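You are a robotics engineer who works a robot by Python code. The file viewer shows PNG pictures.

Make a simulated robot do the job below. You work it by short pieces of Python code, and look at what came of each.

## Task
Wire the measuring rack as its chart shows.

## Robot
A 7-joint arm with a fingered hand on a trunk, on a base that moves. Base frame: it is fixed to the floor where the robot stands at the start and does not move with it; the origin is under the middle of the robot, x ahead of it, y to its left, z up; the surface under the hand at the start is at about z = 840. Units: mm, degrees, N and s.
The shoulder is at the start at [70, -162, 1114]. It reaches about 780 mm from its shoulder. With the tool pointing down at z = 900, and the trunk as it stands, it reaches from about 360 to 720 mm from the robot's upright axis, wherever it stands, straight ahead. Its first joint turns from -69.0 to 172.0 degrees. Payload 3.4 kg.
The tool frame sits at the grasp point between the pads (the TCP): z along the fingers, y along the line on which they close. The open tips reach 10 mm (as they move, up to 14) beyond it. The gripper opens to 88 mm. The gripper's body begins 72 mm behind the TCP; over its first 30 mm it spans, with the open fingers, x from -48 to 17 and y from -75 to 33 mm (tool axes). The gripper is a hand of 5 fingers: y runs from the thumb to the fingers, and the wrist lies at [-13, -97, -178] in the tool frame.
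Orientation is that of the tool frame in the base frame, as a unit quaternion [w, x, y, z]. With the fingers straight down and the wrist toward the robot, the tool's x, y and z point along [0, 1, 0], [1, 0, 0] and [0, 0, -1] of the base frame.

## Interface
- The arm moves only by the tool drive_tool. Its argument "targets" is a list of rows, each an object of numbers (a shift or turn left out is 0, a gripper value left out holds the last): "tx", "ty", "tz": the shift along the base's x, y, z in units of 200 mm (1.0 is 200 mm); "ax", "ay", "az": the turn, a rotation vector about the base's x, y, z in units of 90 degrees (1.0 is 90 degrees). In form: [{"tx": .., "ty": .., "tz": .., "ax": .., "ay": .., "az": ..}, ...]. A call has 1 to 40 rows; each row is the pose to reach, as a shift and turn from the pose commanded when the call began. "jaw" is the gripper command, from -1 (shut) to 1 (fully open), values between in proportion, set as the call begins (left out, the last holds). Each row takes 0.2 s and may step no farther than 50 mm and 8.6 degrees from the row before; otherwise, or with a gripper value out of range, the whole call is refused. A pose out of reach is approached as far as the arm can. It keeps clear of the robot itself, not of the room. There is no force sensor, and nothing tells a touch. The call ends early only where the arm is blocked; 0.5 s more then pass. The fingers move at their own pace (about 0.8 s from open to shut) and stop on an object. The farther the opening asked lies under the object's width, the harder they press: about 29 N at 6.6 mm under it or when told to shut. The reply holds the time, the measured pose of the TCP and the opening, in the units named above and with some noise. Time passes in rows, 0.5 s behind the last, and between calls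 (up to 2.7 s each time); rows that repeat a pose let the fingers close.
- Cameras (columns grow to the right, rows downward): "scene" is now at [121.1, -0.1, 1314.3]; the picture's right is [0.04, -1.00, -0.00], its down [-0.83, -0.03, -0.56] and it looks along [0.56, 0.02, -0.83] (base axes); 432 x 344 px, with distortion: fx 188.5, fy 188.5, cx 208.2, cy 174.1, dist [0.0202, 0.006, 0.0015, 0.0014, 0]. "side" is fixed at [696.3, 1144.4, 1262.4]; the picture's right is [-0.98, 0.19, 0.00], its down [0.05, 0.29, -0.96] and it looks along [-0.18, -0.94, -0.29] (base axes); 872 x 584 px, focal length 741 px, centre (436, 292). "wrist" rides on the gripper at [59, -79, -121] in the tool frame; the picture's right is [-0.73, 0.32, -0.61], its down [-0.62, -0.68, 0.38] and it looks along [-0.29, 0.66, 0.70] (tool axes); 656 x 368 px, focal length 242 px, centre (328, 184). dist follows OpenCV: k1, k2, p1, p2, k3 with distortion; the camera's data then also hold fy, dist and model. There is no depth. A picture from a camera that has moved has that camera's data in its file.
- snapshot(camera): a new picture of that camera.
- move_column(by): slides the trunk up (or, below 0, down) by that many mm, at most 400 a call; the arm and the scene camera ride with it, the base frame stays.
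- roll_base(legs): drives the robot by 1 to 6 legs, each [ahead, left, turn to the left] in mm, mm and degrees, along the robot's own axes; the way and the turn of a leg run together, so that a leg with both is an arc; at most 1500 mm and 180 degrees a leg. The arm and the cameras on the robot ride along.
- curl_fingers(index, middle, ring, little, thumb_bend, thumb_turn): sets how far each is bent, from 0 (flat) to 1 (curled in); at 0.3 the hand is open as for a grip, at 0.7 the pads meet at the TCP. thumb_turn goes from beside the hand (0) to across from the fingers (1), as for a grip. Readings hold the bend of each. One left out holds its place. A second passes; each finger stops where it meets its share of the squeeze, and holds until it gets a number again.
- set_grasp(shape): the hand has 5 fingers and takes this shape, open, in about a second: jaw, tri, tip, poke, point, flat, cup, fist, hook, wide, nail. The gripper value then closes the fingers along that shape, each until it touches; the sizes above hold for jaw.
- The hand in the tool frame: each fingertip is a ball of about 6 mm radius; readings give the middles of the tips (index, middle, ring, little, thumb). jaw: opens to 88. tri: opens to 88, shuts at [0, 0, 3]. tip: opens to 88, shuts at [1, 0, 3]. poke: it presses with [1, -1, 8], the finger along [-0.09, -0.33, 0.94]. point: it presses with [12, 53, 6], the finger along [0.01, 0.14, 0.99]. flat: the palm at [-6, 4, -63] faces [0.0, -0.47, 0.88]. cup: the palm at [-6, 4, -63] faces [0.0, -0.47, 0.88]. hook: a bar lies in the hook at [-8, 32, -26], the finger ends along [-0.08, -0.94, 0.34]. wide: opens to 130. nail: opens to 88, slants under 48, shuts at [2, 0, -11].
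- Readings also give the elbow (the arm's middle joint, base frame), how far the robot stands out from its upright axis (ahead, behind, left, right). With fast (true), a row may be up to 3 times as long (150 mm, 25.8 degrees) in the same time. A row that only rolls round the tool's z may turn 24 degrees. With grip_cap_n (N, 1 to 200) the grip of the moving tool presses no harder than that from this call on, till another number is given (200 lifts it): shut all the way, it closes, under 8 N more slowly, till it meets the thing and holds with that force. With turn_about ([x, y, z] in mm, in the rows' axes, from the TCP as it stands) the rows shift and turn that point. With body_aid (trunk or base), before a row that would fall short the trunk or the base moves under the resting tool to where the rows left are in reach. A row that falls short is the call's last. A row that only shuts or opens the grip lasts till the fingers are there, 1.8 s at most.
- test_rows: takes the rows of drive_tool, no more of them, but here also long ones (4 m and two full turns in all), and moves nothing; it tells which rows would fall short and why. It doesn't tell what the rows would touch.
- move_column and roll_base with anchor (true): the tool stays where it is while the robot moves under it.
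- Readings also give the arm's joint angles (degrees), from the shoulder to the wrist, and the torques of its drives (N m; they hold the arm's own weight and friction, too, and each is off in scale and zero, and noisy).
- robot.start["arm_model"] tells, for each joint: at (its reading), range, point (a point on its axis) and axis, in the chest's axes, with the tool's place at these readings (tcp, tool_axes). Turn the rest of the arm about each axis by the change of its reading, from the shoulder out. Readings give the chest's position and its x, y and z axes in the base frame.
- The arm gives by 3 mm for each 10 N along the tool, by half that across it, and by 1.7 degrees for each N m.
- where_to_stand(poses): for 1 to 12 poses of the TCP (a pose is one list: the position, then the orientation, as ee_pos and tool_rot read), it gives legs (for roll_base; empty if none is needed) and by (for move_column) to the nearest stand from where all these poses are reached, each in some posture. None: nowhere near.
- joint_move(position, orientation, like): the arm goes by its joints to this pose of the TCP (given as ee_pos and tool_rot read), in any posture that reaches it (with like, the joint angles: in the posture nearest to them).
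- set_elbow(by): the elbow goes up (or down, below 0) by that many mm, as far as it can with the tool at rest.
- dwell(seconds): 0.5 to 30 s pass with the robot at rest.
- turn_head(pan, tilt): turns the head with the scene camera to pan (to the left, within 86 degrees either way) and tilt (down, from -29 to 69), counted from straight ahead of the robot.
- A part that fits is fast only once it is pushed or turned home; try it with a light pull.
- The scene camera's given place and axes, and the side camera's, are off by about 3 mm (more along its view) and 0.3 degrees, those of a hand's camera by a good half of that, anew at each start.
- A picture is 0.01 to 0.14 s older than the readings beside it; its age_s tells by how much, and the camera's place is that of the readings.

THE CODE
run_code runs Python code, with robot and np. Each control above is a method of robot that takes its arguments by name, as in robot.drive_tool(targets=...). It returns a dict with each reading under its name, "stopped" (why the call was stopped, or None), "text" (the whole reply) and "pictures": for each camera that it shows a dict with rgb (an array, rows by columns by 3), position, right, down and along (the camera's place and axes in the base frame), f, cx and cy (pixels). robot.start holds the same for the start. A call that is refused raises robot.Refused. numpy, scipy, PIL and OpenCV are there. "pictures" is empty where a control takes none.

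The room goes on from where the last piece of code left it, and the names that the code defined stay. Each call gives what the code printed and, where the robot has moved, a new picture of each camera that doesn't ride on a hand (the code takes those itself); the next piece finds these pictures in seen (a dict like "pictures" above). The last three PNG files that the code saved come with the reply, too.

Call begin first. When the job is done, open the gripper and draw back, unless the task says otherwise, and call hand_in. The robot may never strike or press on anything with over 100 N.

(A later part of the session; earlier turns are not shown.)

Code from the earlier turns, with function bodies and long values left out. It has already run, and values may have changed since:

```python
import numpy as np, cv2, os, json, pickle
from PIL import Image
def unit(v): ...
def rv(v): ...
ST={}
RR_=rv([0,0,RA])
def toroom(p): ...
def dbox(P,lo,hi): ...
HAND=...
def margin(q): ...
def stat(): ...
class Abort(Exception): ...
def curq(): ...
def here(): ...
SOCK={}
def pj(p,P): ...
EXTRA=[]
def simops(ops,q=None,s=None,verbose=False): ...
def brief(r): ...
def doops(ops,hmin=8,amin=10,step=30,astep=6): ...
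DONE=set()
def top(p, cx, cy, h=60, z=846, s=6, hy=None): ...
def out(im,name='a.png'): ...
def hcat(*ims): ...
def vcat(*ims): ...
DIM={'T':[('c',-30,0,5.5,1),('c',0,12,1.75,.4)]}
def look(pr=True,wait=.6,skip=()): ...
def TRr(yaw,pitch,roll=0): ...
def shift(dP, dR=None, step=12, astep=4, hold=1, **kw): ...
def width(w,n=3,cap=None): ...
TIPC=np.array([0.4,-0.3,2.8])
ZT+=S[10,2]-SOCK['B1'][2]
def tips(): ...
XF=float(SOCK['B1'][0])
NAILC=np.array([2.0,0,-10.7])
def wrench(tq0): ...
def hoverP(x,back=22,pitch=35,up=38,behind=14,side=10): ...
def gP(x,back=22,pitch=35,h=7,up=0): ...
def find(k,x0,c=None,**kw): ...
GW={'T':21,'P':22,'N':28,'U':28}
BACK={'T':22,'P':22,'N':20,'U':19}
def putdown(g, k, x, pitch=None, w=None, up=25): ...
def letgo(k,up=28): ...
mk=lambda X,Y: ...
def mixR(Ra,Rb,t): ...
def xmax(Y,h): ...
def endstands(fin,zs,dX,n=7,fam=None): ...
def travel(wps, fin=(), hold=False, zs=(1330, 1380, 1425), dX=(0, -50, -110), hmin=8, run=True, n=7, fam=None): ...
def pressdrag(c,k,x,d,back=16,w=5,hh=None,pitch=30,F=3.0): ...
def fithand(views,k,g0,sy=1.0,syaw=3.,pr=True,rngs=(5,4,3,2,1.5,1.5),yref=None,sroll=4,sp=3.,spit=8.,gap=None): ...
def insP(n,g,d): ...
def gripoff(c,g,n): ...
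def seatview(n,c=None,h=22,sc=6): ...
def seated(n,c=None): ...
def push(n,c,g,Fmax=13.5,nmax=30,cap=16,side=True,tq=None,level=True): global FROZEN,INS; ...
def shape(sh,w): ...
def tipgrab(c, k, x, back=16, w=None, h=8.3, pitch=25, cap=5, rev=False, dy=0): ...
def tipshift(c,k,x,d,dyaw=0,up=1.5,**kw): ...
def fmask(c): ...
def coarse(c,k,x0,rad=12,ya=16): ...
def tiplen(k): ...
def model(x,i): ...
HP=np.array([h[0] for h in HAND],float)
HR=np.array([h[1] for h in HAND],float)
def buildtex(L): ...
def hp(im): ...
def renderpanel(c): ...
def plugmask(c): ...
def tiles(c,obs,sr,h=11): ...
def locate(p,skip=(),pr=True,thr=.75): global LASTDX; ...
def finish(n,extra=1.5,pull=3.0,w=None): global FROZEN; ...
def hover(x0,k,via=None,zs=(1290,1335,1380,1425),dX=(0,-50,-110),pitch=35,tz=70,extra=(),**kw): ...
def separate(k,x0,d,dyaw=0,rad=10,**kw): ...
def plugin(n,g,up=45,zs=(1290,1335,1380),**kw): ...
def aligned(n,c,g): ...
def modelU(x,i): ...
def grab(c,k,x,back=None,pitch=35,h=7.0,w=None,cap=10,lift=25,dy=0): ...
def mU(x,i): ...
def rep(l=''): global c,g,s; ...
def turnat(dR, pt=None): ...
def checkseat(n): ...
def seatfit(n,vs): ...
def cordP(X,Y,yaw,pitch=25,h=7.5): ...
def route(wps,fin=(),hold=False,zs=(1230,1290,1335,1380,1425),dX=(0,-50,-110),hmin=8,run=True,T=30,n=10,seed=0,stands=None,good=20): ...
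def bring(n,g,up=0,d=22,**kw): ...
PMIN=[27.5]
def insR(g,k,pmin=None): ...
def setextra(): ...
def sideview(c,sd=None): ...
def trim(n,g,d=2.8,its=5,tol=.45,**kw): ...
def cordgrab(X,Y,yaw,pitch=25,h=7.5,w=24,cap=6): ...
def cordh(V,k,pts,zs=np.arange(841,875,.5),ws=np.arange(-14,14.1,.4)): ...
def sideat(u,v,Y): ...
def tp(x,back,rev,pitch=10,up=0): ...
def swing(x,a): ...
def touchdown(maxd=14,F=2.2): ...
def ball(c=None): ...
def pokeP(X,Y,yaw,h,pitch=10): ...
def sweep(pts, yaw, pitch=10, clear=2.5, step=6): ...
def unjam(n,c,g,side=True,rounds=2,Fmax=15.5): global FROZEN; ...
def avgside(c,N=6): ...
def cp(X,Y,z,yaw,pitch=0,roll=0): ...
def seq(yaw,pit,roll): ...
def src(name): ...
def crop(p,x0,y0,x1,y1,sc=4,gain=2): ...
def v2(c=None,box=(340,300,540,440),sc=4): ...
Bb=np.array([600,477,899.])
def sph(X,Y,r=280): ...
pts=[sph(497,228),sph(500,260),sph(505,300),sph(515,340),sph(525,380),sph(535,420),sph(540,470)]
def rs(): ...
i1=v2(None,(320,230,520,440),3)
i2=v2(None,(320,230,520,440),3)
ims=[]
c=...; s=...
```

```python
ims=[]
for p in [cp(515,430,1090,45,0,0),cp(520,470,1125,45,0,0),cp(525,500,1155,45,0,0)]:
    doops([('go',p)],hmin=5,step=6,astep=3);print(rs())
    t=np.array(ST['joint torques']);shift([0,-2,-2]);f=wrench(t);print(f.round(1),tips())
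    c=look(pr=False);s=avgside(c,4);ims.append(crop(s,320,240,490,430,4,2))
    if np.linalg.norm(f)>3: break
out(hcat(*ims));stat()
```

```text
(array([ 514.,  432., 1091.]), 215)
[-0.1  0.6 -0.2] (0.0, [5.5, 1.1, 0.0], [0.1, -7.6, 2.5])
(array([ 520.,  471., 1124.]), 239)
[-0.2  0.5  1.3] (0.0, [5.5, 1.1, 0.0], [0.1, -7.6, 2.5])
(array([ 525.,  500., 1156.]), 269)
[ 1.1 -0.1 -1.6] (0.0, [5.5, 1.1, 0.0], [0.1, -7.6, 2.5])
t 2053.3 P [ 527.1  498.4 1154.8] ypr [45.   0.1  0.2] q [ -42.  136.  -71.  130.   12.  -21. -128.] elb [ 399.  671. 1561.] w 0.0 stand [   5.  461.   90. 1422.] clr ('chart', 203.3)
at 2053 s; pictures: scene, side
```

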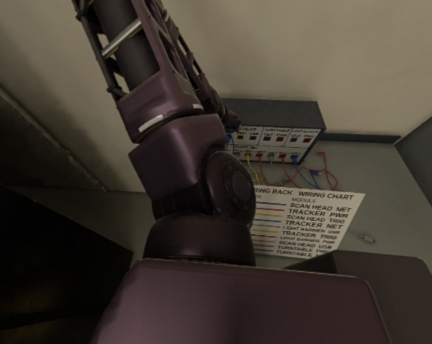

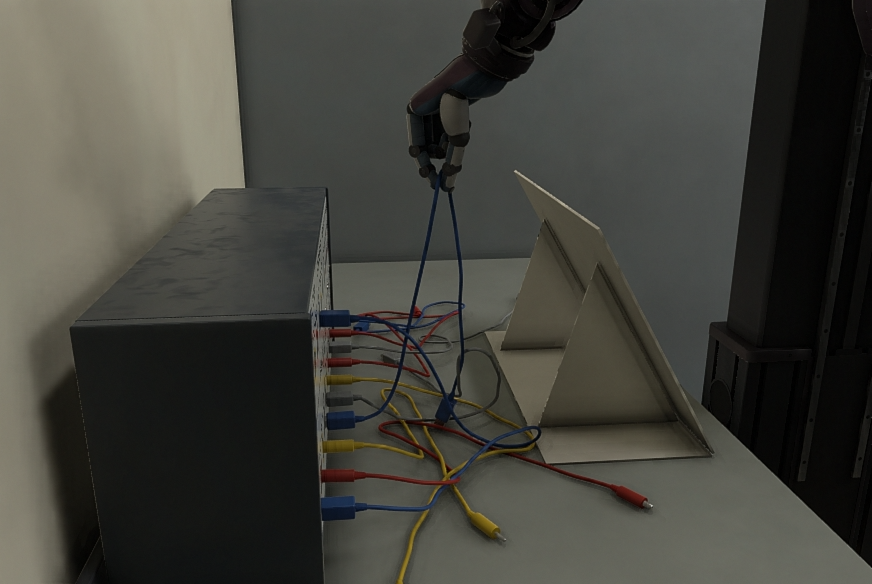

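```python
def out(im,name='a.png'):
    if max(im.shape[:2])>1950:
        k=1950/max(im.shape[:2]);im=cv2.resize(im,None,fx=k,fy=k,interpolation=cv2.INTER_AREA)
    Image.fromarray(im).save(name)
c=look();s=avgside(c,8)
out(hcat(crop(c,200,120,420,340,4,2),crop(s,340,320,520,450,6,2.3)))
```

```text
loc 73 [ 0.8  -0.39 -0.04 -0.11  0.03  0.01] rms 0.08
at 2054 s; pictures: scene, side, a.png
```

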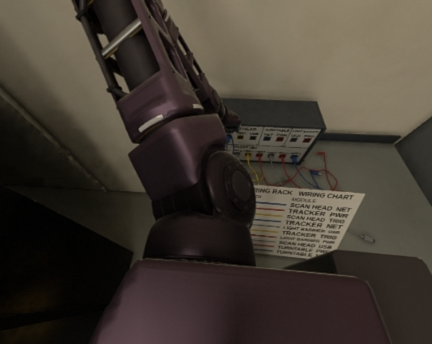

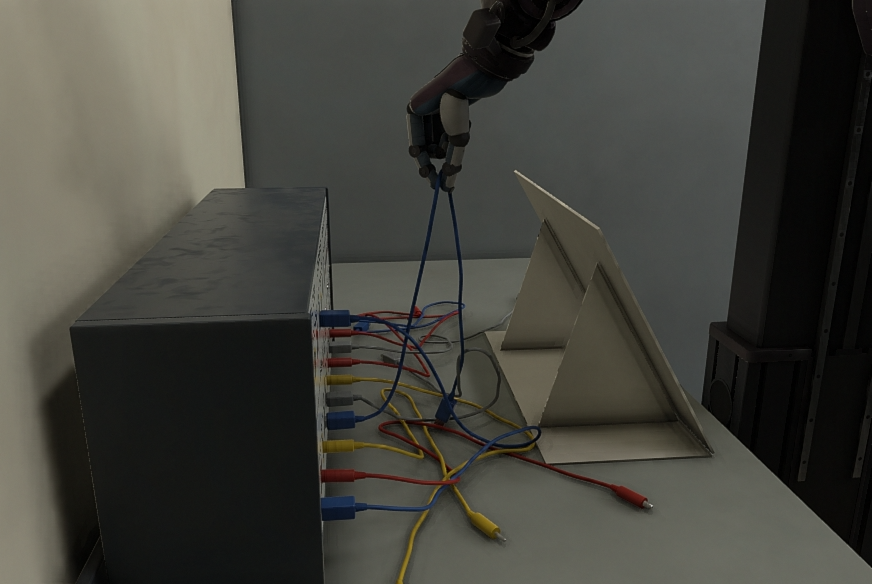

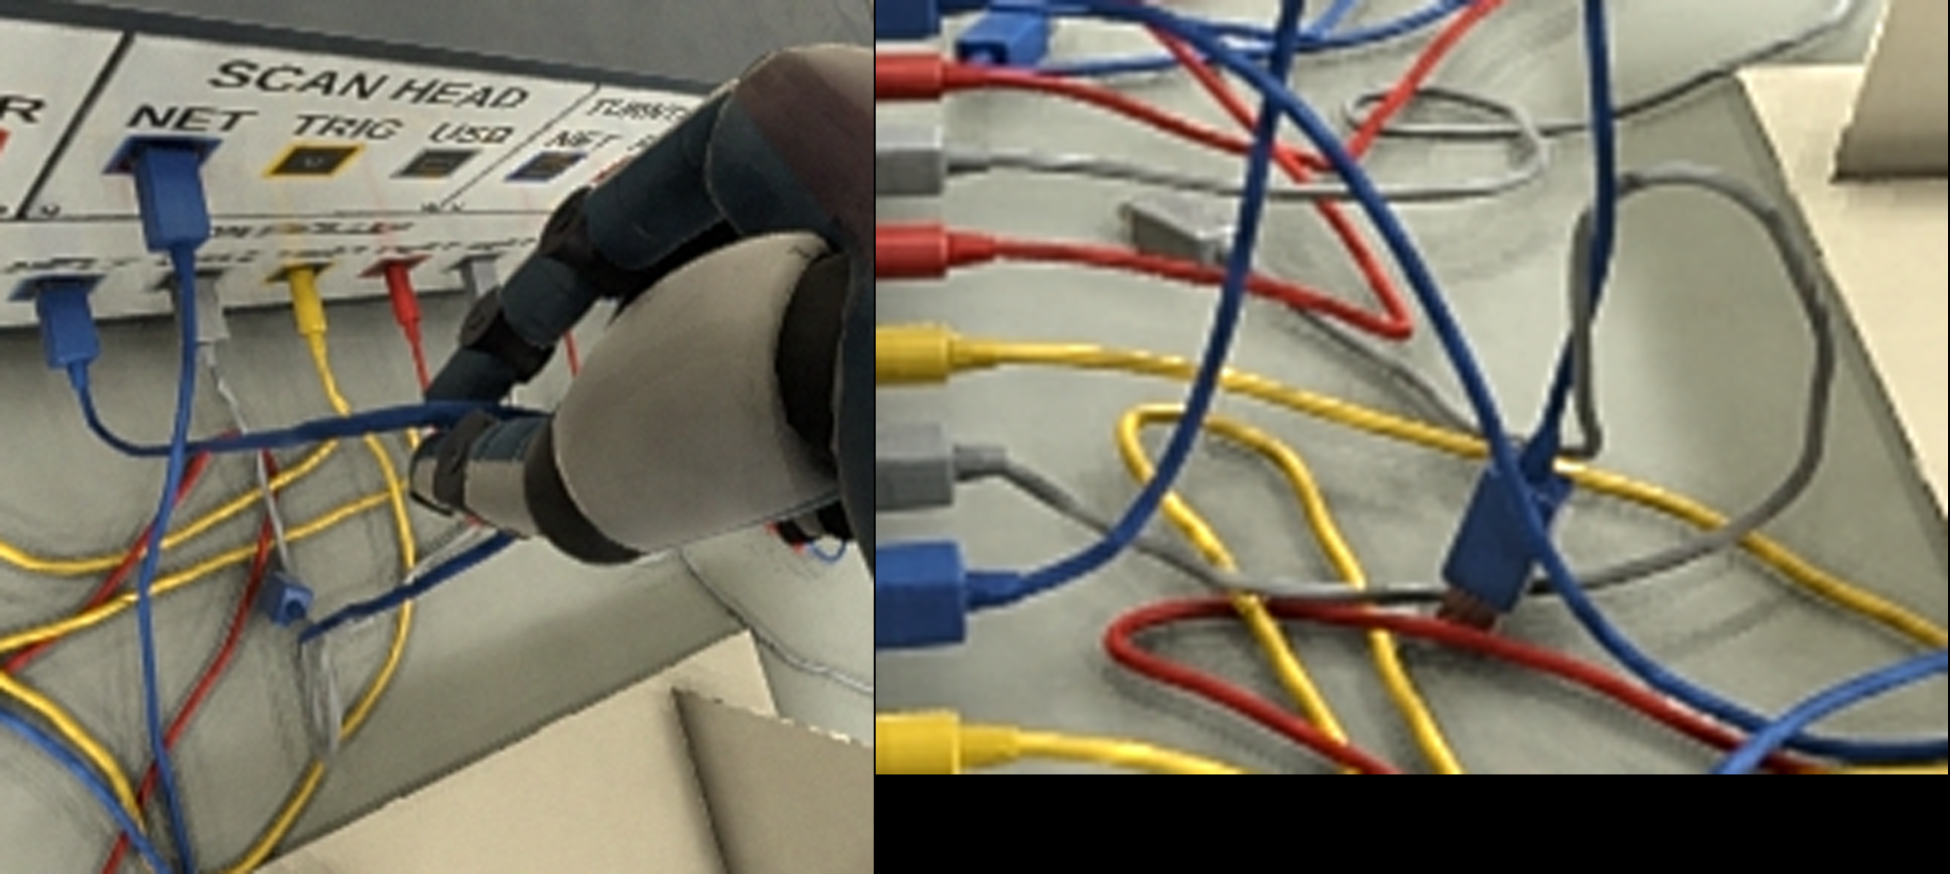

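```python
ims=[]
tq=np.array(ST['joint torques'])
for i in range(8):
    shift([0,0,7],step=4);f=wrench(tq);print(rs(),f.round(1))
    if i%2: 
        c=look(pr=False);s=avgside(c,4);ims.append(crop(s,340,280,520,450,4,2.2))
    if f[2]>3.5: break
out(vcat(hcat(*ims[:2]),hcat(*ims[2:])) if len(ims)>2 else hcat(*ims));stat()
```

```text
(array([ 526.,  496., 1160.]), 272) [-0.9  0.7  2. ]
(array([ 525.,  496., 1165.]), 277) [-0.2  0.6  1.4]
(array([ 526.,  498., 1172.]), 283) [-0.4  0.5  2. ]
(array([ 526.,  497., 1181.]), 292) [-0.9  1.4  3.8]
t 2058.8 P [ 525.6  496.  1183.9] ypr [45.  -0.   0.3] q [ -39.  140.  -76.  132.   10.  -17. -128.] elb [ 382.  671. 1587.] w 0.0 stand [   5.  461.   90. 1422.] clr ('chart', 228.3)
at 2059 s; pictures: scene, side, a.png
```

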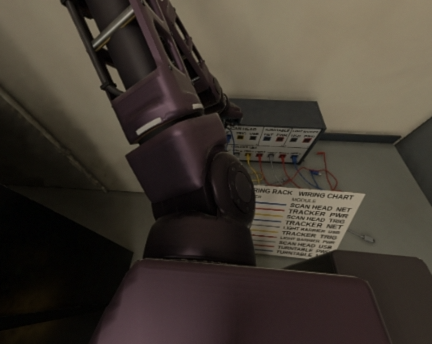

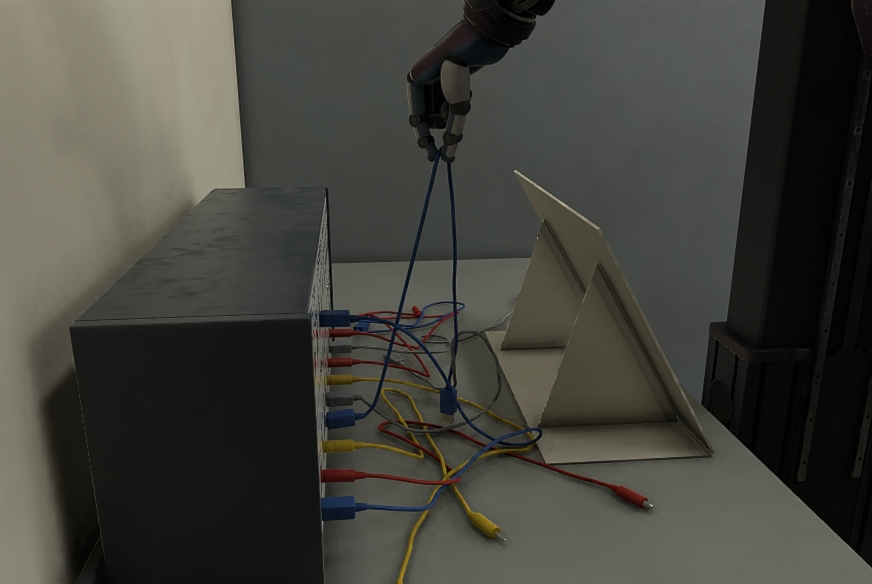

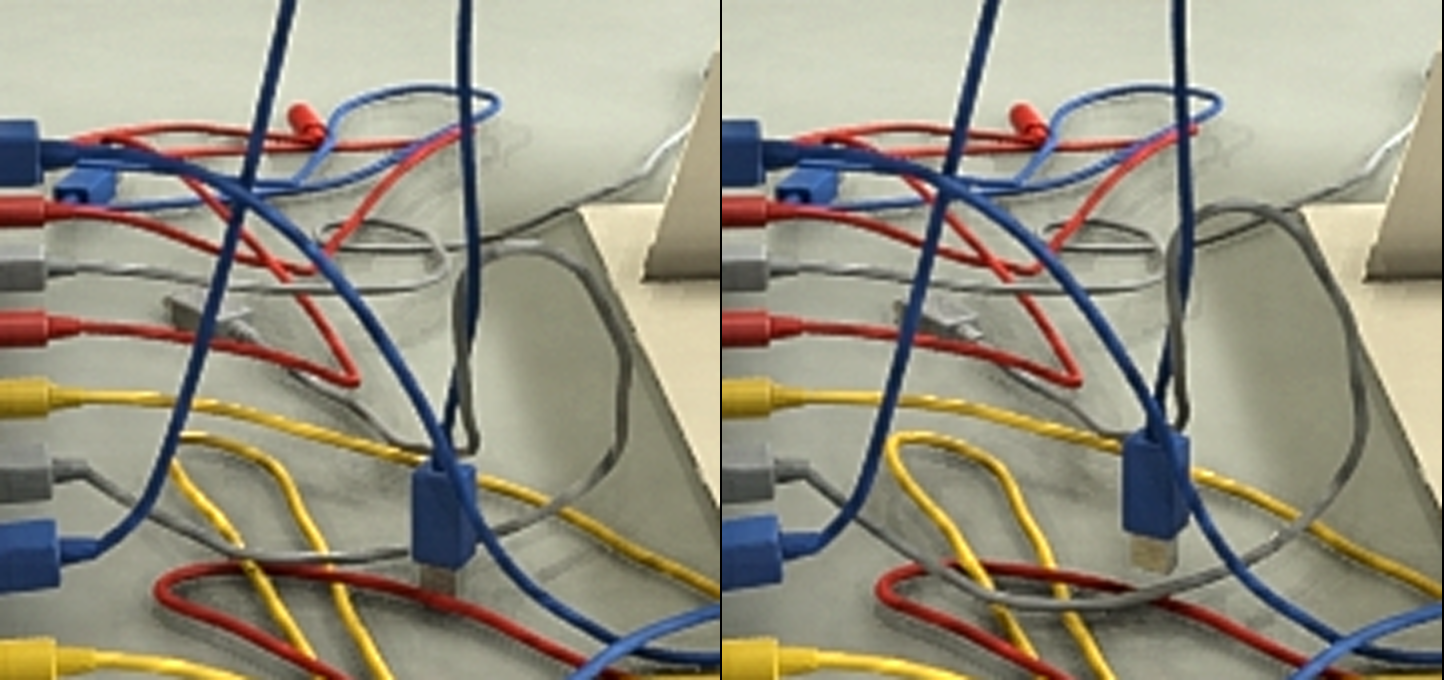

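```python
res=[]
for bY in (461,520,560):
 for (X,Y) in((525,480),(500,450),(480,420)):
  for yw,pt,ro in((45,0,0),(45,15,0),(45,0,25),(45,0,-25),(20,0,25),(20,0,-25),(70,0,0),(70,0,25),(70,0,-25)):
    ops=[('anchor',4,bY),('acol',1445),('go',cp(X,Y,1185,yw,pt,ro),cp(X,Y,1270,yw,pt,ro))]
    r=simops(ops)
    if r['ok'] and r['leg']>35: res.append((r['mm'],bY,X,Y,yw,pt,ro,r['q']))
res.sort(key=lambda a:-a[0])
for a in res[:15]: print(a)
print(margin(curq()))
```

```text
(8, 520, 500, 450, 70, 0, 0, array([ -14.,  139., -120.,  136.,  -48.,  -40., -124.]))
(7, 520, 480, 420, 70, 0, 0, array([ -15.,  134., -129.,  137.,  -55.,  -50., -121.]))
(6, 520, 480, 420, 45, 0, 0, array([ -12.,  141., -119.,  138.,  -28.,  -25., -122.]))
(4, 520, 525, 480, 45, 15, 0, array([  -9.,  143., -111.,  137.,  -21.,  -31., -118.]))
(4, 520, 525, 480, 70, 0, 0, array([ -12.,  143., -111.,  134.,  -40.,  -30., -128.]))
(4, 520, 500, 450, 45, 0, 0, array([ -15.,  143., -110.,  136.,  -18.,  -19., -127.]))
(4, 520, 500, 450, 45, 15, 0, array([  -7.,  141., -120.,  140.,  -32.,  -38., -114.]))
(4, 520, 480, 420, 45, 15, 0, array([  -6.,  137., -130.,  140.,  -42.,  -46., -108.]))
(3, 520, 525, 480, 45, 0, 0, array([ -19.,  144., -101.,  132.,   -9.,  -13., -130.]))
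(3, 520, 525, 480, 20, 0, 25, array([   4.,  144., -111.,  114.,   -4.,   24., -124.]))
(2, 461, 525, 480, 20, 0, 25, array([  -8.,  145., -100.,  117.,    8.,   24., -125.]))
(2, 461, 500, 450, 70, 0, 0, array([ -20.,  145., -105.,  141.,  -35.,  -34., -128.]))
(2, 520, 525, 480, 45, 0, -25, array([ -48.,  141.,  -80.,  142.,   22.,  -42., -133.]))
(1, 461, 525, 480, 45, 15, 0, array([-31., 146., -95., 140., -26., -32., -96.]))
(1, 461, 525, 480, 45, 0, 25, array([   0.,  146., -101.,  117.,   -4.,   20., -140.]))
[ 27.4   6.6  70.8  12.5 154.1  63.6  44.1]
at 2059 s; pictures: none, as the robot has not moved
```

```python
doops([('go',cp(515,470,1172,55,0,0)),('anchor',4,520),('acol',1445),('go',cp(503,445,1172,70,0,0))],step=8,astep=3);print(rs())
ims=[]
for i in range(6):
    shift([0,0,9],step=4)
    t=np.array(ST['joint torques']);shift([0,0,-3]);f=wrench(t);print(rs(),f.round(1))
    if i%2: 
        c=look(pr=False);s=avgside(c,4);ims.append(crop(s,320,260,520,450,3,2.2))
    if np.linalg.norm(f)>4: break
    shift([0,0,3])
out(hcat(*ims));stat()
```

```text
(array([ 502.,  445., 1173.]), 292)
(array([ 502.,  444., 1179.]), 298) [ 0.1  0.2 -0.2]
(array([ 501.,  445., 1188.]), 307) [ 1.2 -0.3 -1.7]
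(array([ 502.,  446., 1196.]), 314) [ 0.8 -0.4 -0.8]
(array([ 500.,  445., 1205.]), 324) [ 0.3 -0.4 -0.5]
(array([ 501.,  444., 1214.]), 332) [ 1.5 -0.7 -2.2]
(array([ 501.,  445., 1223.]), 341) [-0.1  0.1 -0. ]
t 2080.3 P [ 501.7  444.2 1229.7] ypr [70. -0.  0.] q [ -16.  129. -117.  135.  -40.  -48. -127.] elb [ 419.  626. 1616.] w 0.0 stand [   2.  519.   90. 1444.] clr ('chart', 256.0)
at 2080 s; pictures: scene, side, a.png
```

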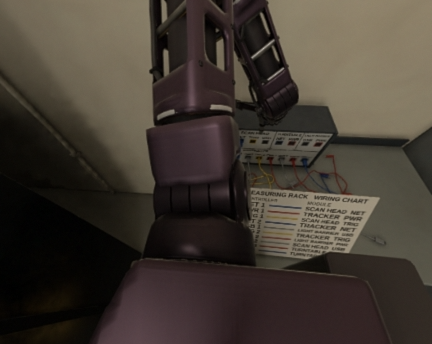

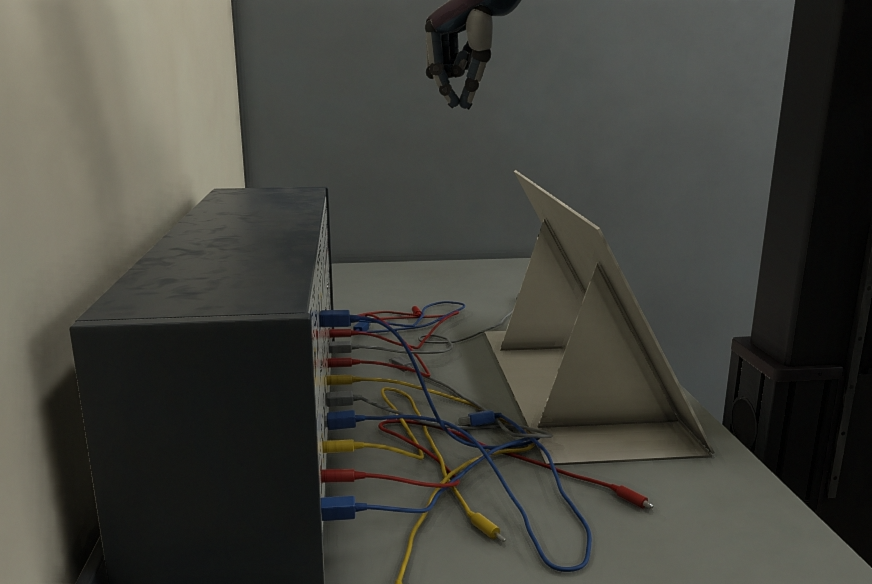

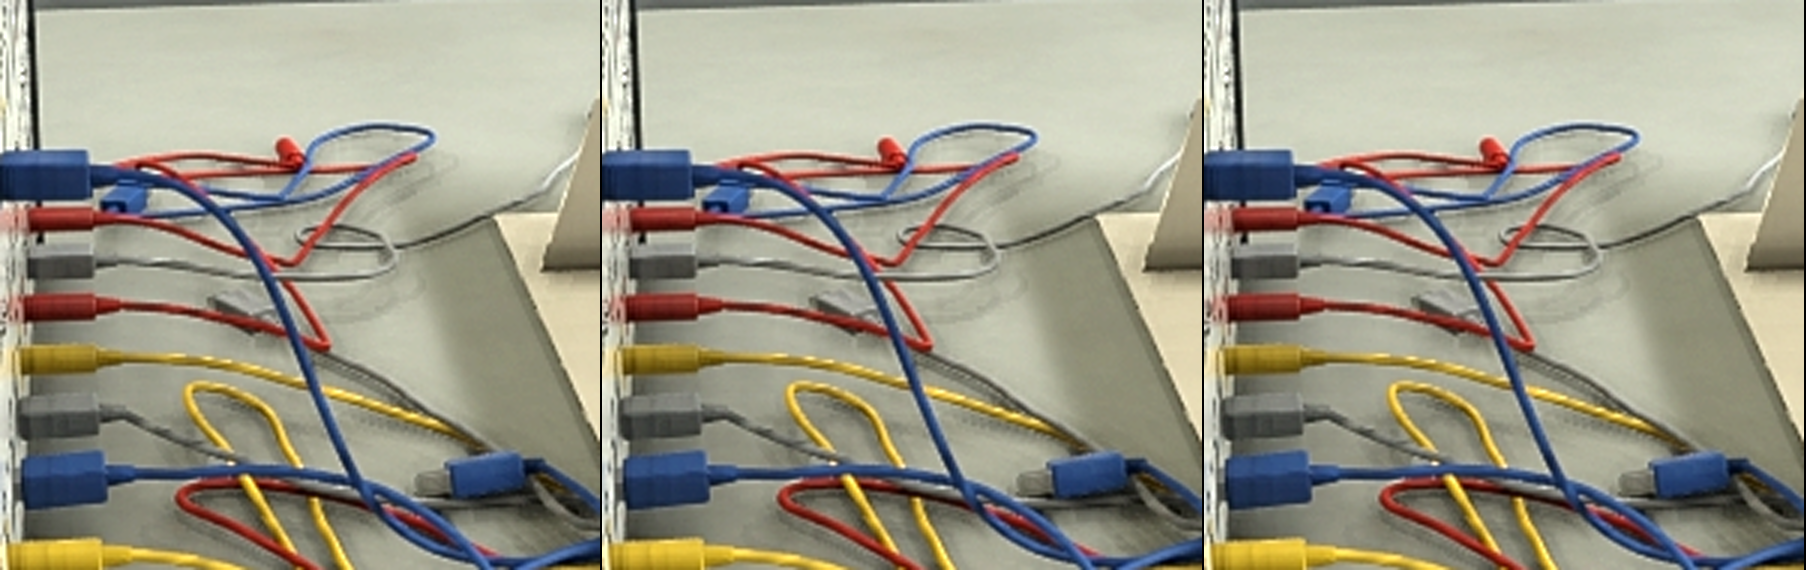

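```python
shape('nail',26)
c=look();s=avgside(c,8)
for n in ['B4','B5','B6','B7','B8','T4']: print(n,seatfit(n,[s]).round(1))
out(top(s,480,480,180,z=846,s=3,hy=280))
out(crop(s,330,340,620,584,5,2),'b.png')
```

```text
loc 44 [-0.46  0.77  0.54  0.03 -0.03 -0.03] rms 0.05
B4 [-2.6 -0.1  0.5  1.1 -2.3  0.8]
B5 [-0.1 -0.   0.4 -0.4 -1.7 -0.3]
B6 [ 0.3 -0.1  0.3 -0.   0.6 -0. ]
B7 [-0.1 -0.1  0.4 -0.2  0.7  0. ]
B8 [-0.  -0.   0.3 -0.   0.4  0.3]
T4 [-0.3  0.1 -0.3 -0.7  1.8  5.3]
at 2084 s; pictures: scene, side, a.png, b.png
```

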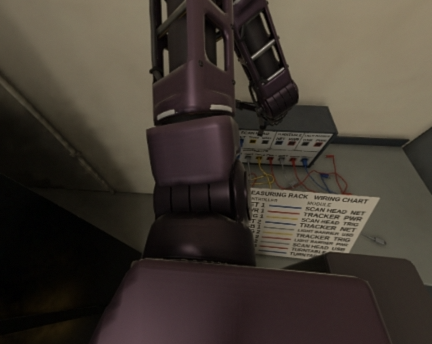

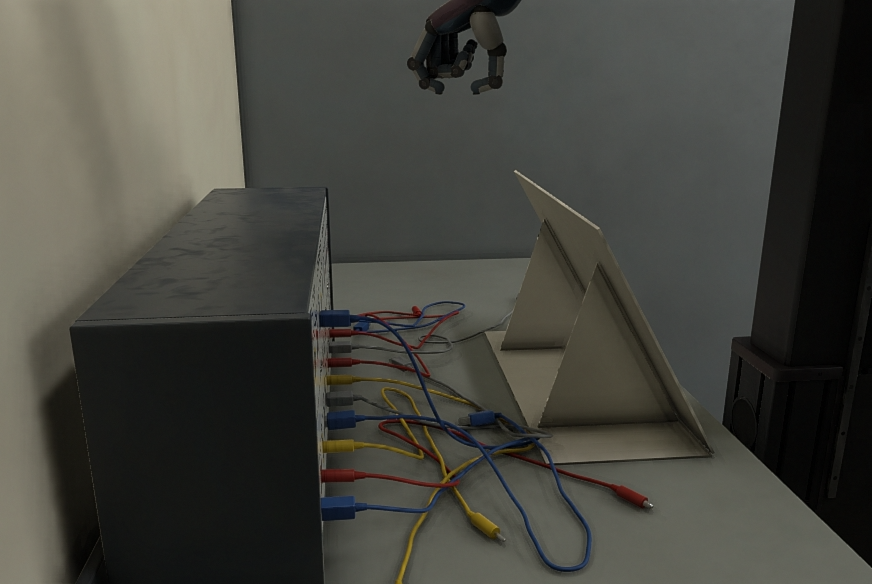

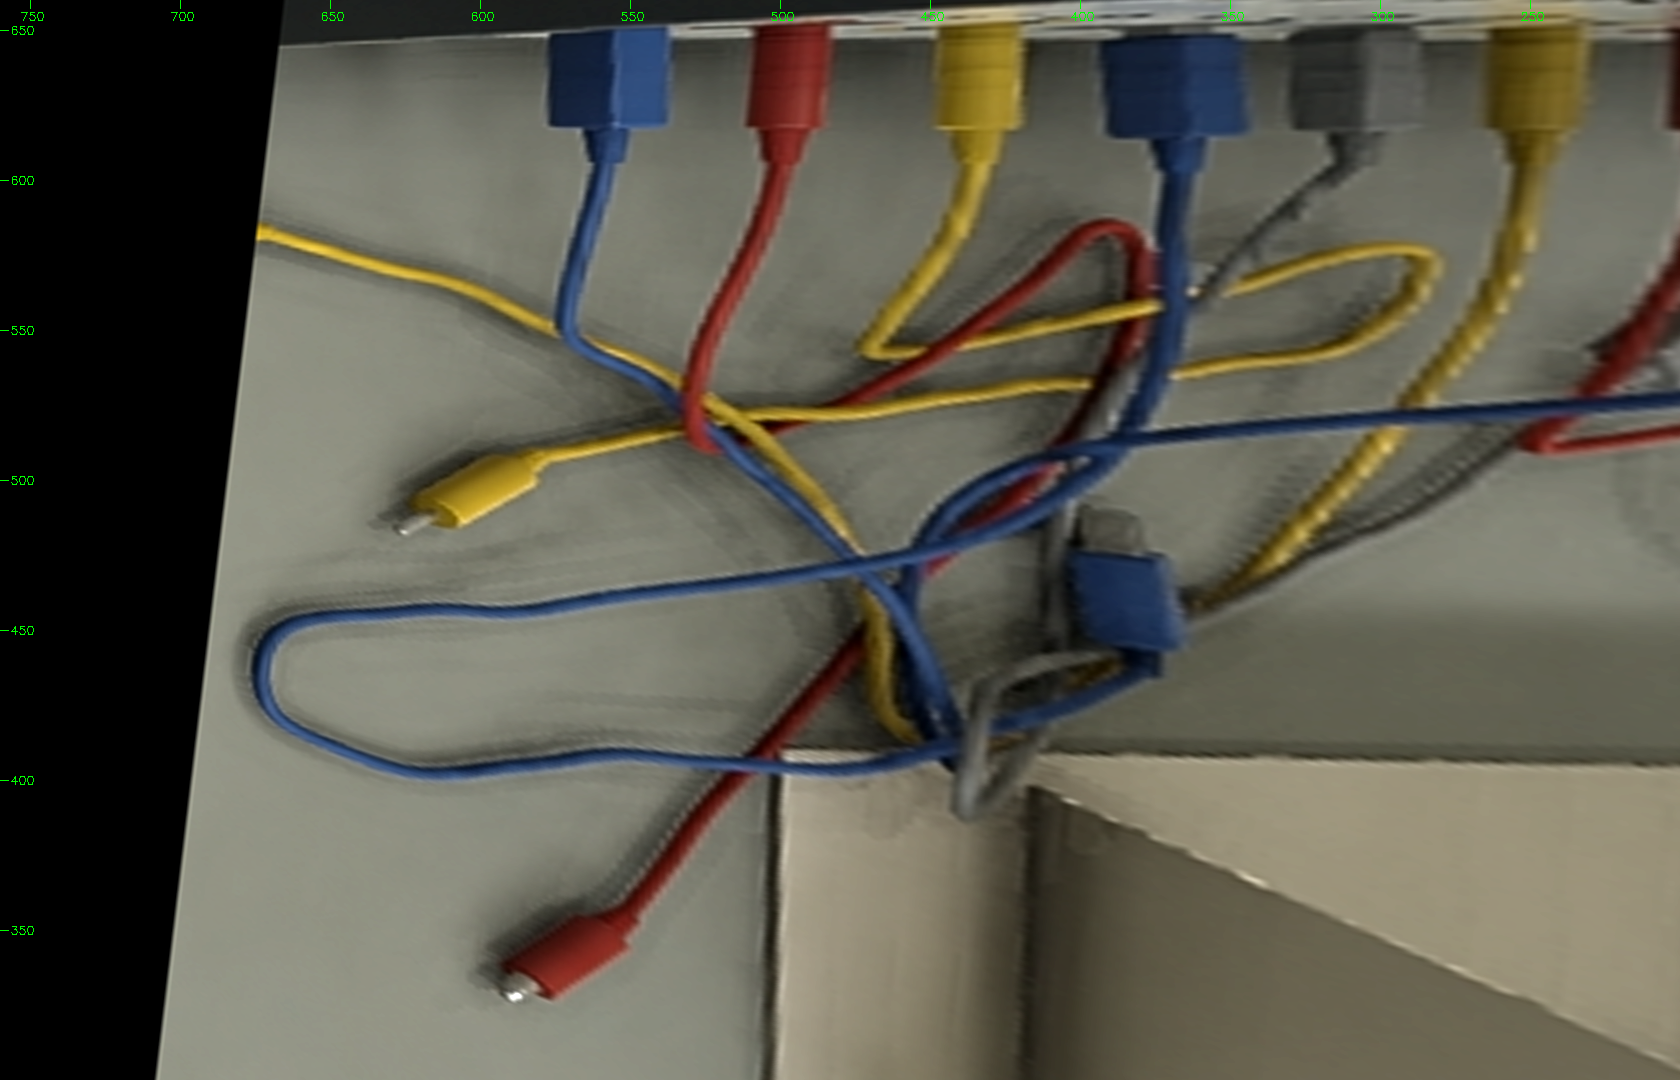

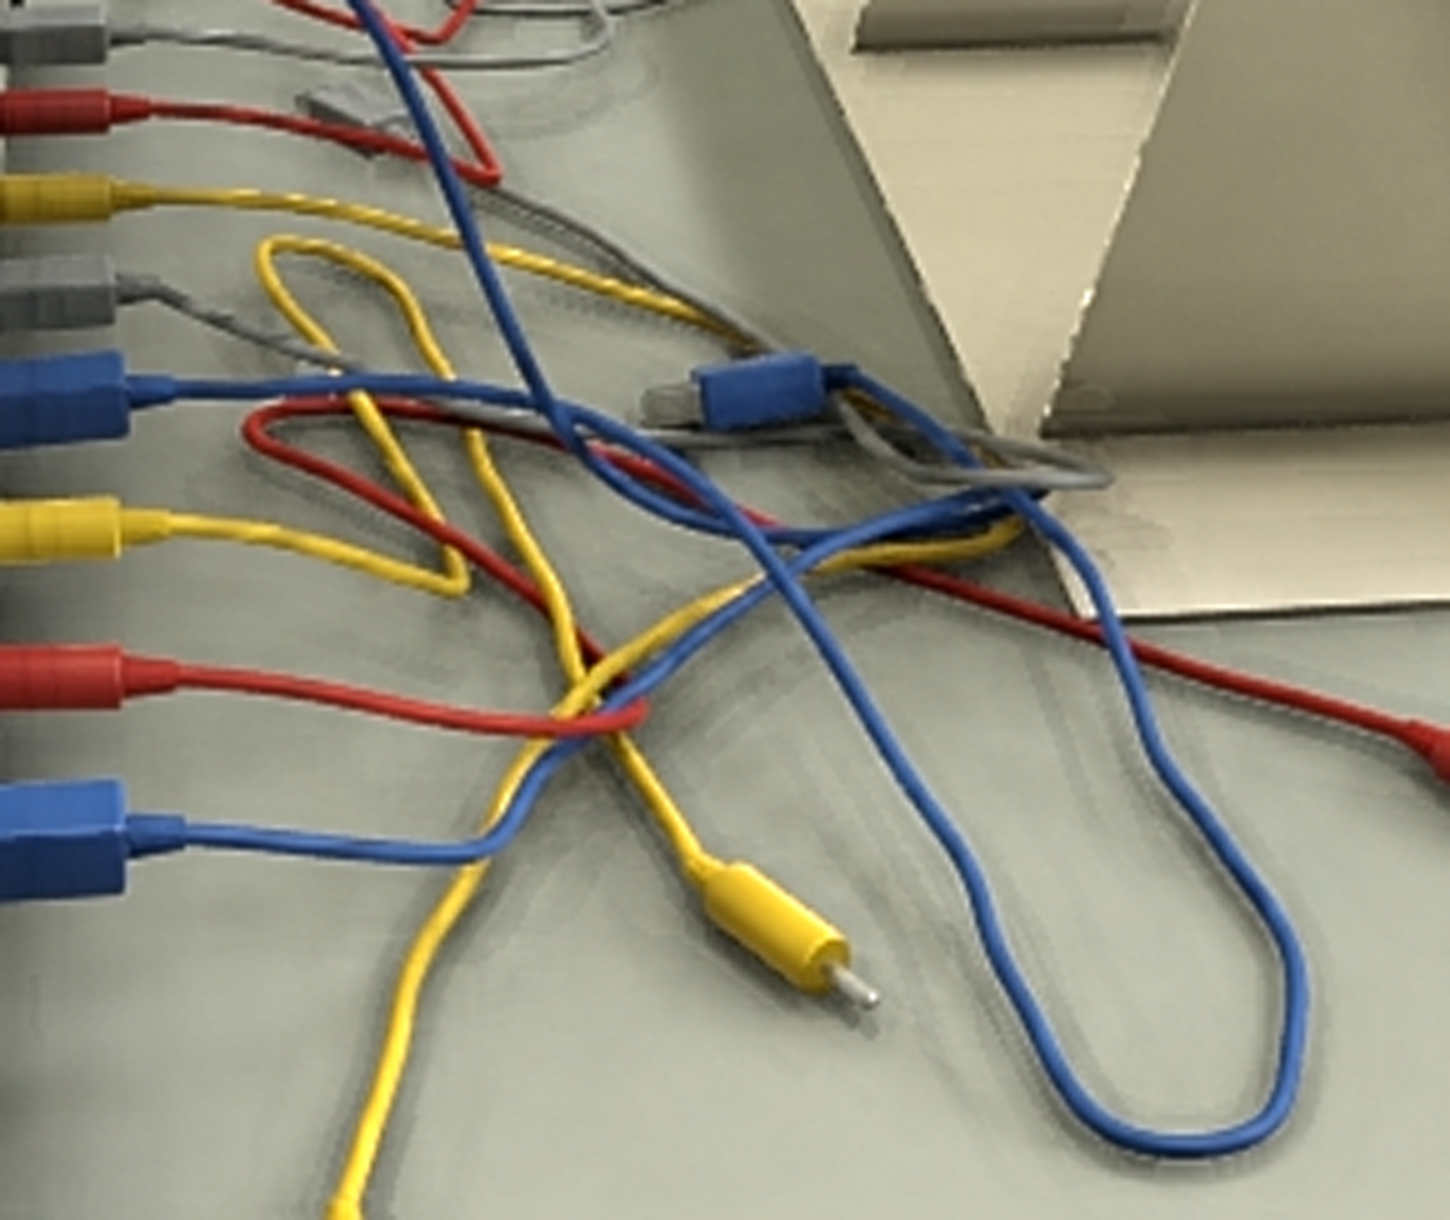

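```python
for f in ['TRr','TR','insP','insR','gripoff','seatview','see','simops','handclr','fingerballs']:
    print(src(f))
print(NAILC,TIPC,DIM['N'],BACK,GW,PMIN)
out(crop(c,0,0,656,368,2,1.6))
```

```text
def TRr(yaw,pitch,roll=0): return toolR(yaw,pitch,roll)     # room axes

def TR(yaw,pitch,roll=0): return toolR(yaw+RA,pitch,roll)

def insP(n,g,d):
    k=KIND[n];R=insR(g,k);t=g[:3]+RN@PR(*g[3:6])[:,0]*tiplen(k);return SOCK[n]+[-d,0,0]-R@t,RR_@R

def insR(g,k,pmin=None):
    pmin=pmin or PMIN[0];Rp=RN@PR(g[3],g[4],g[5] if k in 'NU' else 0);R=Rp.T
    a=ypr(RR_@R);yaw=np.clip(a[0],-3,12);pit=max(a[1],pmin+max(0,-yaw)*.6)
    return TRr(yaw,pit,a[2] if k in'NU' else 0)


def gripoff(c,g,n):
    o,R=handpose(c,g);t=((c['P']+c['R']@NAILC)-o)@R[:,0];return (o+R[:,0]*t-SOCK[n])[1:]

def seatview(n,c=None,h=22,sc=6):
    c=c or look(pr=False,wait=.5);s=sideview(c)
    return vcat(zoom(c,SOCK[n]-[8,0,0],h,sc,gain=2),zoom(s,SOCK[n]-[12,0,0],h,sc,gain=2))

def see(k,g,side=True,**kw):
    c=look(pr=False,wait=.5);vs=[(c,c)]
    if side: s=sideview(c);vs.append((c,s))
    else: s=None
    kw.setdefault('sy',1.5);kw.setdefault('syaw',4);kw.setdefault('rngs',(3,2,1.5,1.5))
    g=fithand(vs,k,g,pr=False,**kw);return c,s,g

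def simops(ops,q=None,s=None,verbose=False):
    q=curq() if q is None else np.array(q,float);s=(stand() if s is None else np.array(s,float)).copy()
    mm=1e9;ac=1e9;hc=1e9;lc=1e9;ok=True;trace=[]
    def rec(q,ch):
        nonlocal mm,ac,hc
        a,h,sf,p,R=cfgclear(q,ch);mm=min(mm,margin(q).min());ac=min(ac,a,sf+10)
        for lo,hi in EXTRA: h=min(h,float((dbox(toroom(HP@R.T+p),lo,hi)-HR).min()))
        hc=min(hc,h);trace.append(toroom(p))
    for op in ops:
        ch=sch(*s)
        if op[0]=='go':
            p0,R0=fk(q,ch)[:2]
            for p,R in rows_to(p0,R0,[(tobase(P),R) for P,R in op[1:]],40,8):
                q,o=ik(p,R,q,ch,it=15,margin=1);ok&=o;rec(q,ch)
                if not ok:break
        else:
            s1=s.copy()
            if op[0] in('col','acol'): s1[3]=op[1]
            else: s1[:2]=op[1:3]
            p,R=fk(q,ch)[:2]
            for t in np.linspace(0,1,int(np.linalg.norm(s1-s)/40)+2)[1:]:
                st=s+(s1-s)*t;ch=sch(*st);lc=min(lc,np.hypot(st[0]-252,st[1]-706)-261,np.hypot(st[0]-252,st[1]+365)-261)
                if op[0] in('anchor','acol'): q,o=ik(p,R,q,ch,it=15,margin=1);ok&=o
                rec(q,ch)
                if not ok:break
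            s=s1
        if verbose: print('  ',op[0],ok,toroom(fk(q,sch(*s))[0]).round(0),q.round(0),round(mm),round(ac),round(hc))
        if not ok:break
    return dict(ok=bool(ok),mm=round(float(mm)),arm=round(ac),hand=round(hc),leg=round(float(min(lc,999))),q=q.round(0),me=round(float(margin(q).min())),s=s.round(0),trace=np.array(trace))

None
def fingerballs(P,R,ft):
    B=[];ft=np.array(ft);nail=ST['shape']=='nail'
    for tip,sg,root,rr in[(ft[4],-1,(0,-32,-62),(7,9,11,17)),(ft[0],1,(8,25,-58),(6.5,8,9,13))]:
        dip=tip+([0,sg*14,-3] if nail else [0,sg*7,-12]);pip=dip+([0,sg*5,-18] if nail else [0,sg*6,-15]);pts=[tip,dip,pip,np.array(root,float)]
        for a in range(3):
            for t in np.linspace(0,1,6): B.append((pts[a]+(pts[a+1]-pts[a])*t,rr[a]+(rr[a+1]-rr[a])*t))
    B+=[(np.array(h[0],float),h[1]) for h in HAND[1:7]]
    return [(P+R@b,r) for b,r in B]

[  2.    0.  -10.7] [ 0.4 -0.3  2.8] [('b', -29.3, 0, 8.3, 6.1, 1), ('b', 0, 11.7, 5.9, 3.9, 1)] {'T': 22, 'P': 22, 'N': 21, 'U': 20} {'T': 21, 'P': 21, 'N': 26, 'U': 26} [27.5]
at 2084 s; pictures: a.png
```

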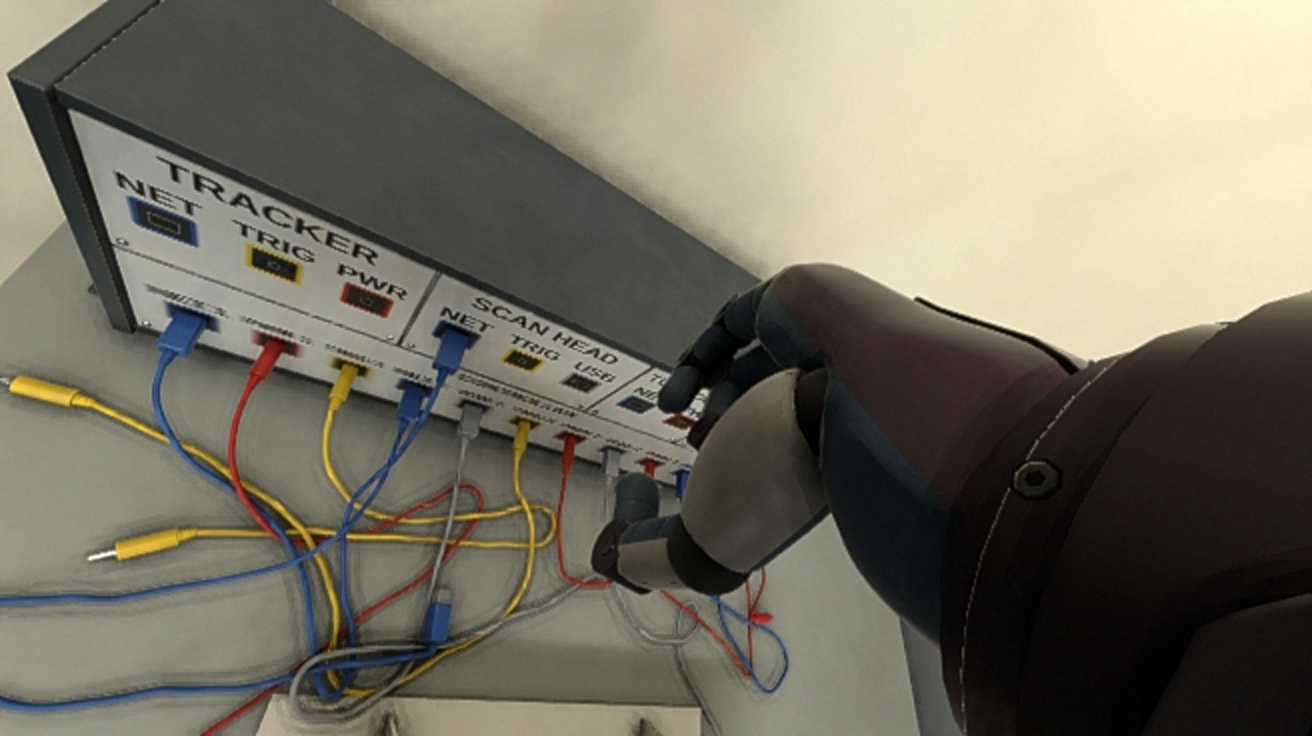

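```python
def ray(p,u,v):
    d=np.array(p['along'])+np.array(p['right'])*(u-p['cx'])/p['f']+np.array(p['down'])*(v-p['cy'])/p['f']
    return toroom(np.array(p['position'])),toroom(unit(d))
o,d=ray(s,352,319);print(pj(s,o+d*700))
def tri(sp,wp,lo=550,hi=900):
    W=np.concatenate([np.linspace(a,b,20) for a,b in zip(wp[:-1],wp[1:])]);res=[]
    for u,v in sp:
        o,d=ray(s,u,v);P=o+np.arange(lo,hi,1.)[:,None]*d;P=P[P[:,2]>840];uv=pj(c,P)[0];D=np.linalg.norm(uv[:,None]-W[None],axis=2).min(1);i=D.argmin();res.append(np.r_[P[i],D[i]])
    return np.array(res)
C4=tri([(360,319),(380,321),(400,338),(415,365),(428,392),(437,415),(450,432),(475,444),(500,446)],np.array([(445,370),(435,400),(410,440),(375,490),(350,520),(343,570),(345,620),(350,680)])/2)
print(C4.round(0))
print(HP.shape,HR.round(0)); print(HAND)
```

```text
(array([352., 319.]), array(695.09))
[[ 605.  475. 1011.    0.]
 [ 585.  475. 1008.    1.]
 [ 565.  479.  990.    1.]
 [ 550.  482.  961.    0.]
 [ 537.  485.  931.    0.]
 [ 528.  487.  905.    0.]
 [ 513.  484.  882.    0.]
 [ 484.  474.  860.    0.]
 [ 453.  460.  848.    0.]]
(11, 3) [21. 42. 36. 32. 14. 14. 14. 17.  9.  9.  9.]
[(array([  61.9,  -88.6, -130.5]), 21), ((-12.6, -64, -134), 42), ((-12.6, -42, -106), 36), ((-12, -20, -88), 32), ((8, 25, -58), 14), ((-35, 22, -58), 14), ((-12, 25, -58), 14), ((0, -32, -62), 17), ((0, -30, -28), 9), ((4, 28, -28), 9), ((-33, 20, -34), 9)]
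at 2084 s; pictures: none, as the robot has not moved
```

```python
C4P=np.concatenate([np.linspace(a,b,8) for a,b in zip(C4[:-1,:3],C4[1:,:3])])
def cordclr(P,Rr,C=C4P):
    H=HP@Rr.T+P;return (np.linalg.norm(H[:,None]-C[None],axis=2)-HR[:,None]).min()-2
def boxclr(P,Rr,skip=()):
    H=HP@Rr.T+P;return min(float((dbox(H,SOCK[n]-[45,9,8],SOCK[n]+[0,9,8])-HR).min()) for n in DONE if n not in skip)
G4=SOCK['B4']-[37,0,0];res=[]
for ro in (-70,-60,-50,-40,-30,30,40,50,60):
  for pt in (10,20,30,40):
    for yw in (-20,-10,0,10,20):
        Rr=rv([ro,0,0])@TRr(yw,pt);P=G4-Rr@NAILC;H=HP@Rr.T+P
        cc=cordclr(P,Rr);bc=boxclr(P,Rr,['B4']);pc=(XF-H[:,0]-HR).min();tc=(H[:,2]-HR).min()-ZT
        if cc>2 and bc>4 and pc>12: res.append((ro,pt,yw,round(cc),round(bc),round(pc),round(tc)))
for a in res: print(a)
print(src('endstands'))
```

```text
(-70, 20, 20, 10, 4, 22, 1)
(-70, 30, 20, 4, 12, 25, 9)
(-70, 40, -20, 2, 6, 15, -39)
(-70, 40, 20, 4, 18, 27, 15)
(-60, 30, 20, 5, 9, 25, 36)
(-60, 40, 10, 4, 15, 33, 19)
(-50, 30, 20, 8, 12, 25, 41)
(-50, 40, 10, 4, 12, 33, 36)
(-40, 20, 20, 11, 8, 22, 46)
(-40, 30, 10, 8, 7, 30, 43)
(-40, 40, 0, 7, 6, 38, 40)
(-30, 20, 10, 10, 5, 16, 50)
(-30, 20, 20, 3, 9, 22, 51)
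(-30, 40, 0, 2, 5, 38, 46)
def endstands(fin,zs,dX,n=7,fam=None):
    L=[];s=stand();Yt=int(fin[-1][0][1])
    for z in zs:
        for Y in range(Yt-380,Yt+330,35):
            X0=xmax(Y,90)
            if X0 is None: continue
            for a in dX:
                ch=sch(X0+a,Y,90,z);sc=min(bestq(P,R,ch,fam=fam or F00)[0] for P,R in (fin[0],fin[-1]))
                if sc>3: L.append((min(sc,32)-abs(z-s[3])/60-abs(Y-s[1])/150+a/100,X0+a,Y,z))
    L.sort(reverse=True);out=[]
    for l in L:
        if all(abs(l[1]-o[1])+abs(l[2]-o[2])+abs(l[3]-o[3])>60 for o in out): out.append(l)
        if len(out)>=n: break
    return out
at 2084 s; pictures: none, as the robot has not moved
```

```python
def b4pose(ro,pt,yw,d=37,back=0):
    Rr=rv([ro,0,0])@TRr(yw,pt);return SOCK['B4']-[d,0,0]-Rr@NAILC-Rr[:,2]*back,RR_@Rr
for ro,pt,yw in[(-30,35,0),(-30,25,8),(-35,30,5),(-40,40,0),(-40,30,10),(-45,35,8)]:
    fin=[b4pose(ro,pt,yw,40,60),b4pose(ro,pt,yw,32)];P,R=b4pose(ro,pt,yw)
    print(ro,pt,yw,round(cordclr(P,RR_.T@R)),round(boxclr(P,RR_.T@R,['B4'])),np.round(endstands(fin,(1170,1230,1290,1335),(0,-50,-110),3)).tolist())
```

```text
-30 35 0 6 4 [[26.0, -55.0, 756.0, 1170.0], [21.0, -55.0, 791.0, 1230.0], [17.0, -15.0, 546.0, 1170.0]]
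-30 25 8 7 5 [[15.0, -55.0, 791.0, 1170.0], [13.0, -165.0, 616.0, 1170.0], [11.0, -55.0, 791.0, 1290.0]]
-35 30 5 7 5 [[17.0, -55.0, 756.0, 1170.0], [10.0, -55.0, 791.0, 1290.0], [10.0, 5.0, 511.0, 1170.0]]
-40 40 0 7 6 [[18.0, -55.0, 790.0, 1230.0], [18.0, -65.0, 720.0, 1170.0], [17.0, -55.0, 650.0, 1170.0]]
-40 30 10 8 7 [[20.0, -55.0, 790.0, 1170.0], [9.0, -55.0, 650.0, 1335.0], [8.0, -55.0, 790.0, 1290.0]]
-45 35 8 7 9 [[16.0, -65.0, 755.0, 1170.0], [13.0, -55.0, 790.0, 1230.0], [10.0, -65.0, 720.0, 1230.0]]
at 2084 s; pictures: none, as the robot has not moved
```

```python
width(18,3)
EX0=list(EXTRA)
# finer model of T4's cord
def setextra():
    EXTRA[:]=[(SOCK[n]-[48,9,8],SOCK[n]+[0,9,8]) for n in DONE]
    for n in DONE:
        if n[0]=='T':
            Y=SOCK[n][1]
            for x0,x1,z0,z1 in[(575,600,1000,1016),(555,575,970,1005),(535,555,930,975),(520,540,895,935)]:
                EXTRA.append((np.array([x0,Y-2+(600-x0)*.08,z0]),np.array([x1,Y+2+(600-x0)*.15,z1])))
setextra()
RO=(-35,33,3)
Pp,Rp=b4pose(*RO,40,45);Pf,Rf=b4pose(*RO,32)
wps=[(np.array([540,600,1040.]),Rp),(np.array([560,560,960.]),Rp),(Pp,Rp)]
print(Pp,cordclr(Pp,RR_.T@Rp),cordclr(wps[1][0],RR_.T@Rp))
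try: ops=travel(wps,[(Pf,Rf)],zs=(1170,1230,1290),run=False,hmin=3)
except Abort as e:
    print(e);ops=route(wps,[(Pf,Rf)],zs=(1170,1230,1290),run=False,hmin=3,T=40)
print(ops)
```

```text
[585.81 491.72 922.17] -6.6079094450030285 63.18854539670623
no travel
Traceback (most recent call last):
  File "code258", line 18, in <module>
    print(e);ops=route(wps,[(Pf,Rf)],zs=(1170,1230,1290),run=False,hmin=3,T=40)
                 ~~~~~^^^^^^^^^^^^^^^^^^^^^^^^^^^^^^^^^^^^^^^^^^^^^^^^^^^^^^^^^
Abort: no route
at 2085 s; pictures: scene, side
```

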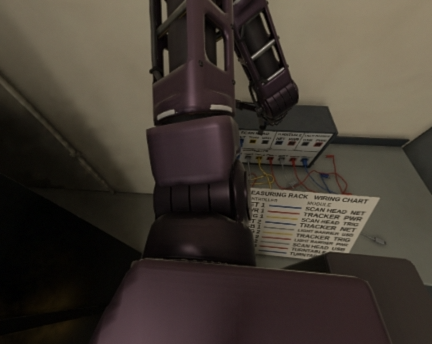

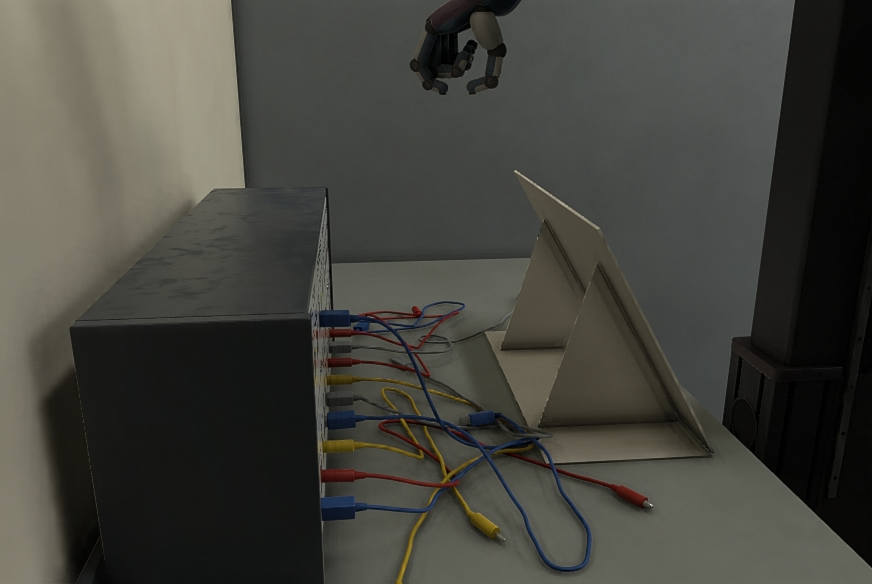

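```python
Pf,Rf=b4pose(*RO,40)
for dv in([0,0,0],[0,8,12],[0,15,22],[0,25,30],[-10,50,45],[-30,90,70]):
    print(dv,round(cordclr(Pf+dv,RR_.T@Rf)),round(boxclr(Pf+dv,RR_.T@Rf,['B4'])))
wps=[(Pf+[-50,130,140],Rf),(Pf+[-20,70,55],Rf),(Pf+[0,22,28],Rf)]
try: ops=travel(wps,[b4pose(*RO,32)],zs=(1170,1230,1290),run=False,hmin=-8)
except Abort as e:
    print(e);ops=route(wps,[b4pose(*RO,32)],zs=(1170,1230,1290),run=False,hmin=-8,T=40)
print([(o[0],)+tuple(np.round(a[0]).tolist() if isinstance(a,tuple) else a for a in o[1:]) for o in ops]);simops(ops,verbose=True);
```

```text
[0, 0, 0] 5 6
[0, 8, 12] -4 0
[0, 15, 22] -12 2
[0, 25, 30] -5 9
[-10, 50, 45] 16 31
[-30, 90, 70] 60 59
no travel
Traceback (most recent call last):
  File "code259", line 7, in <module>
    print(e);ops=route(wps,[b4pose(*RO,32)],zs=(1170,1230,1290),run=False,hmin=-8,T=40)
                 ~~~~~^^^^^^^^^^^^^^^^^^^^^^^^^^^^^^^^^^^^^^^^^^^^^^^^^^^^^^^^^^^^^^^^^
Abort: no route
at 2085 s; pictures: none, as the robot has not moved
```

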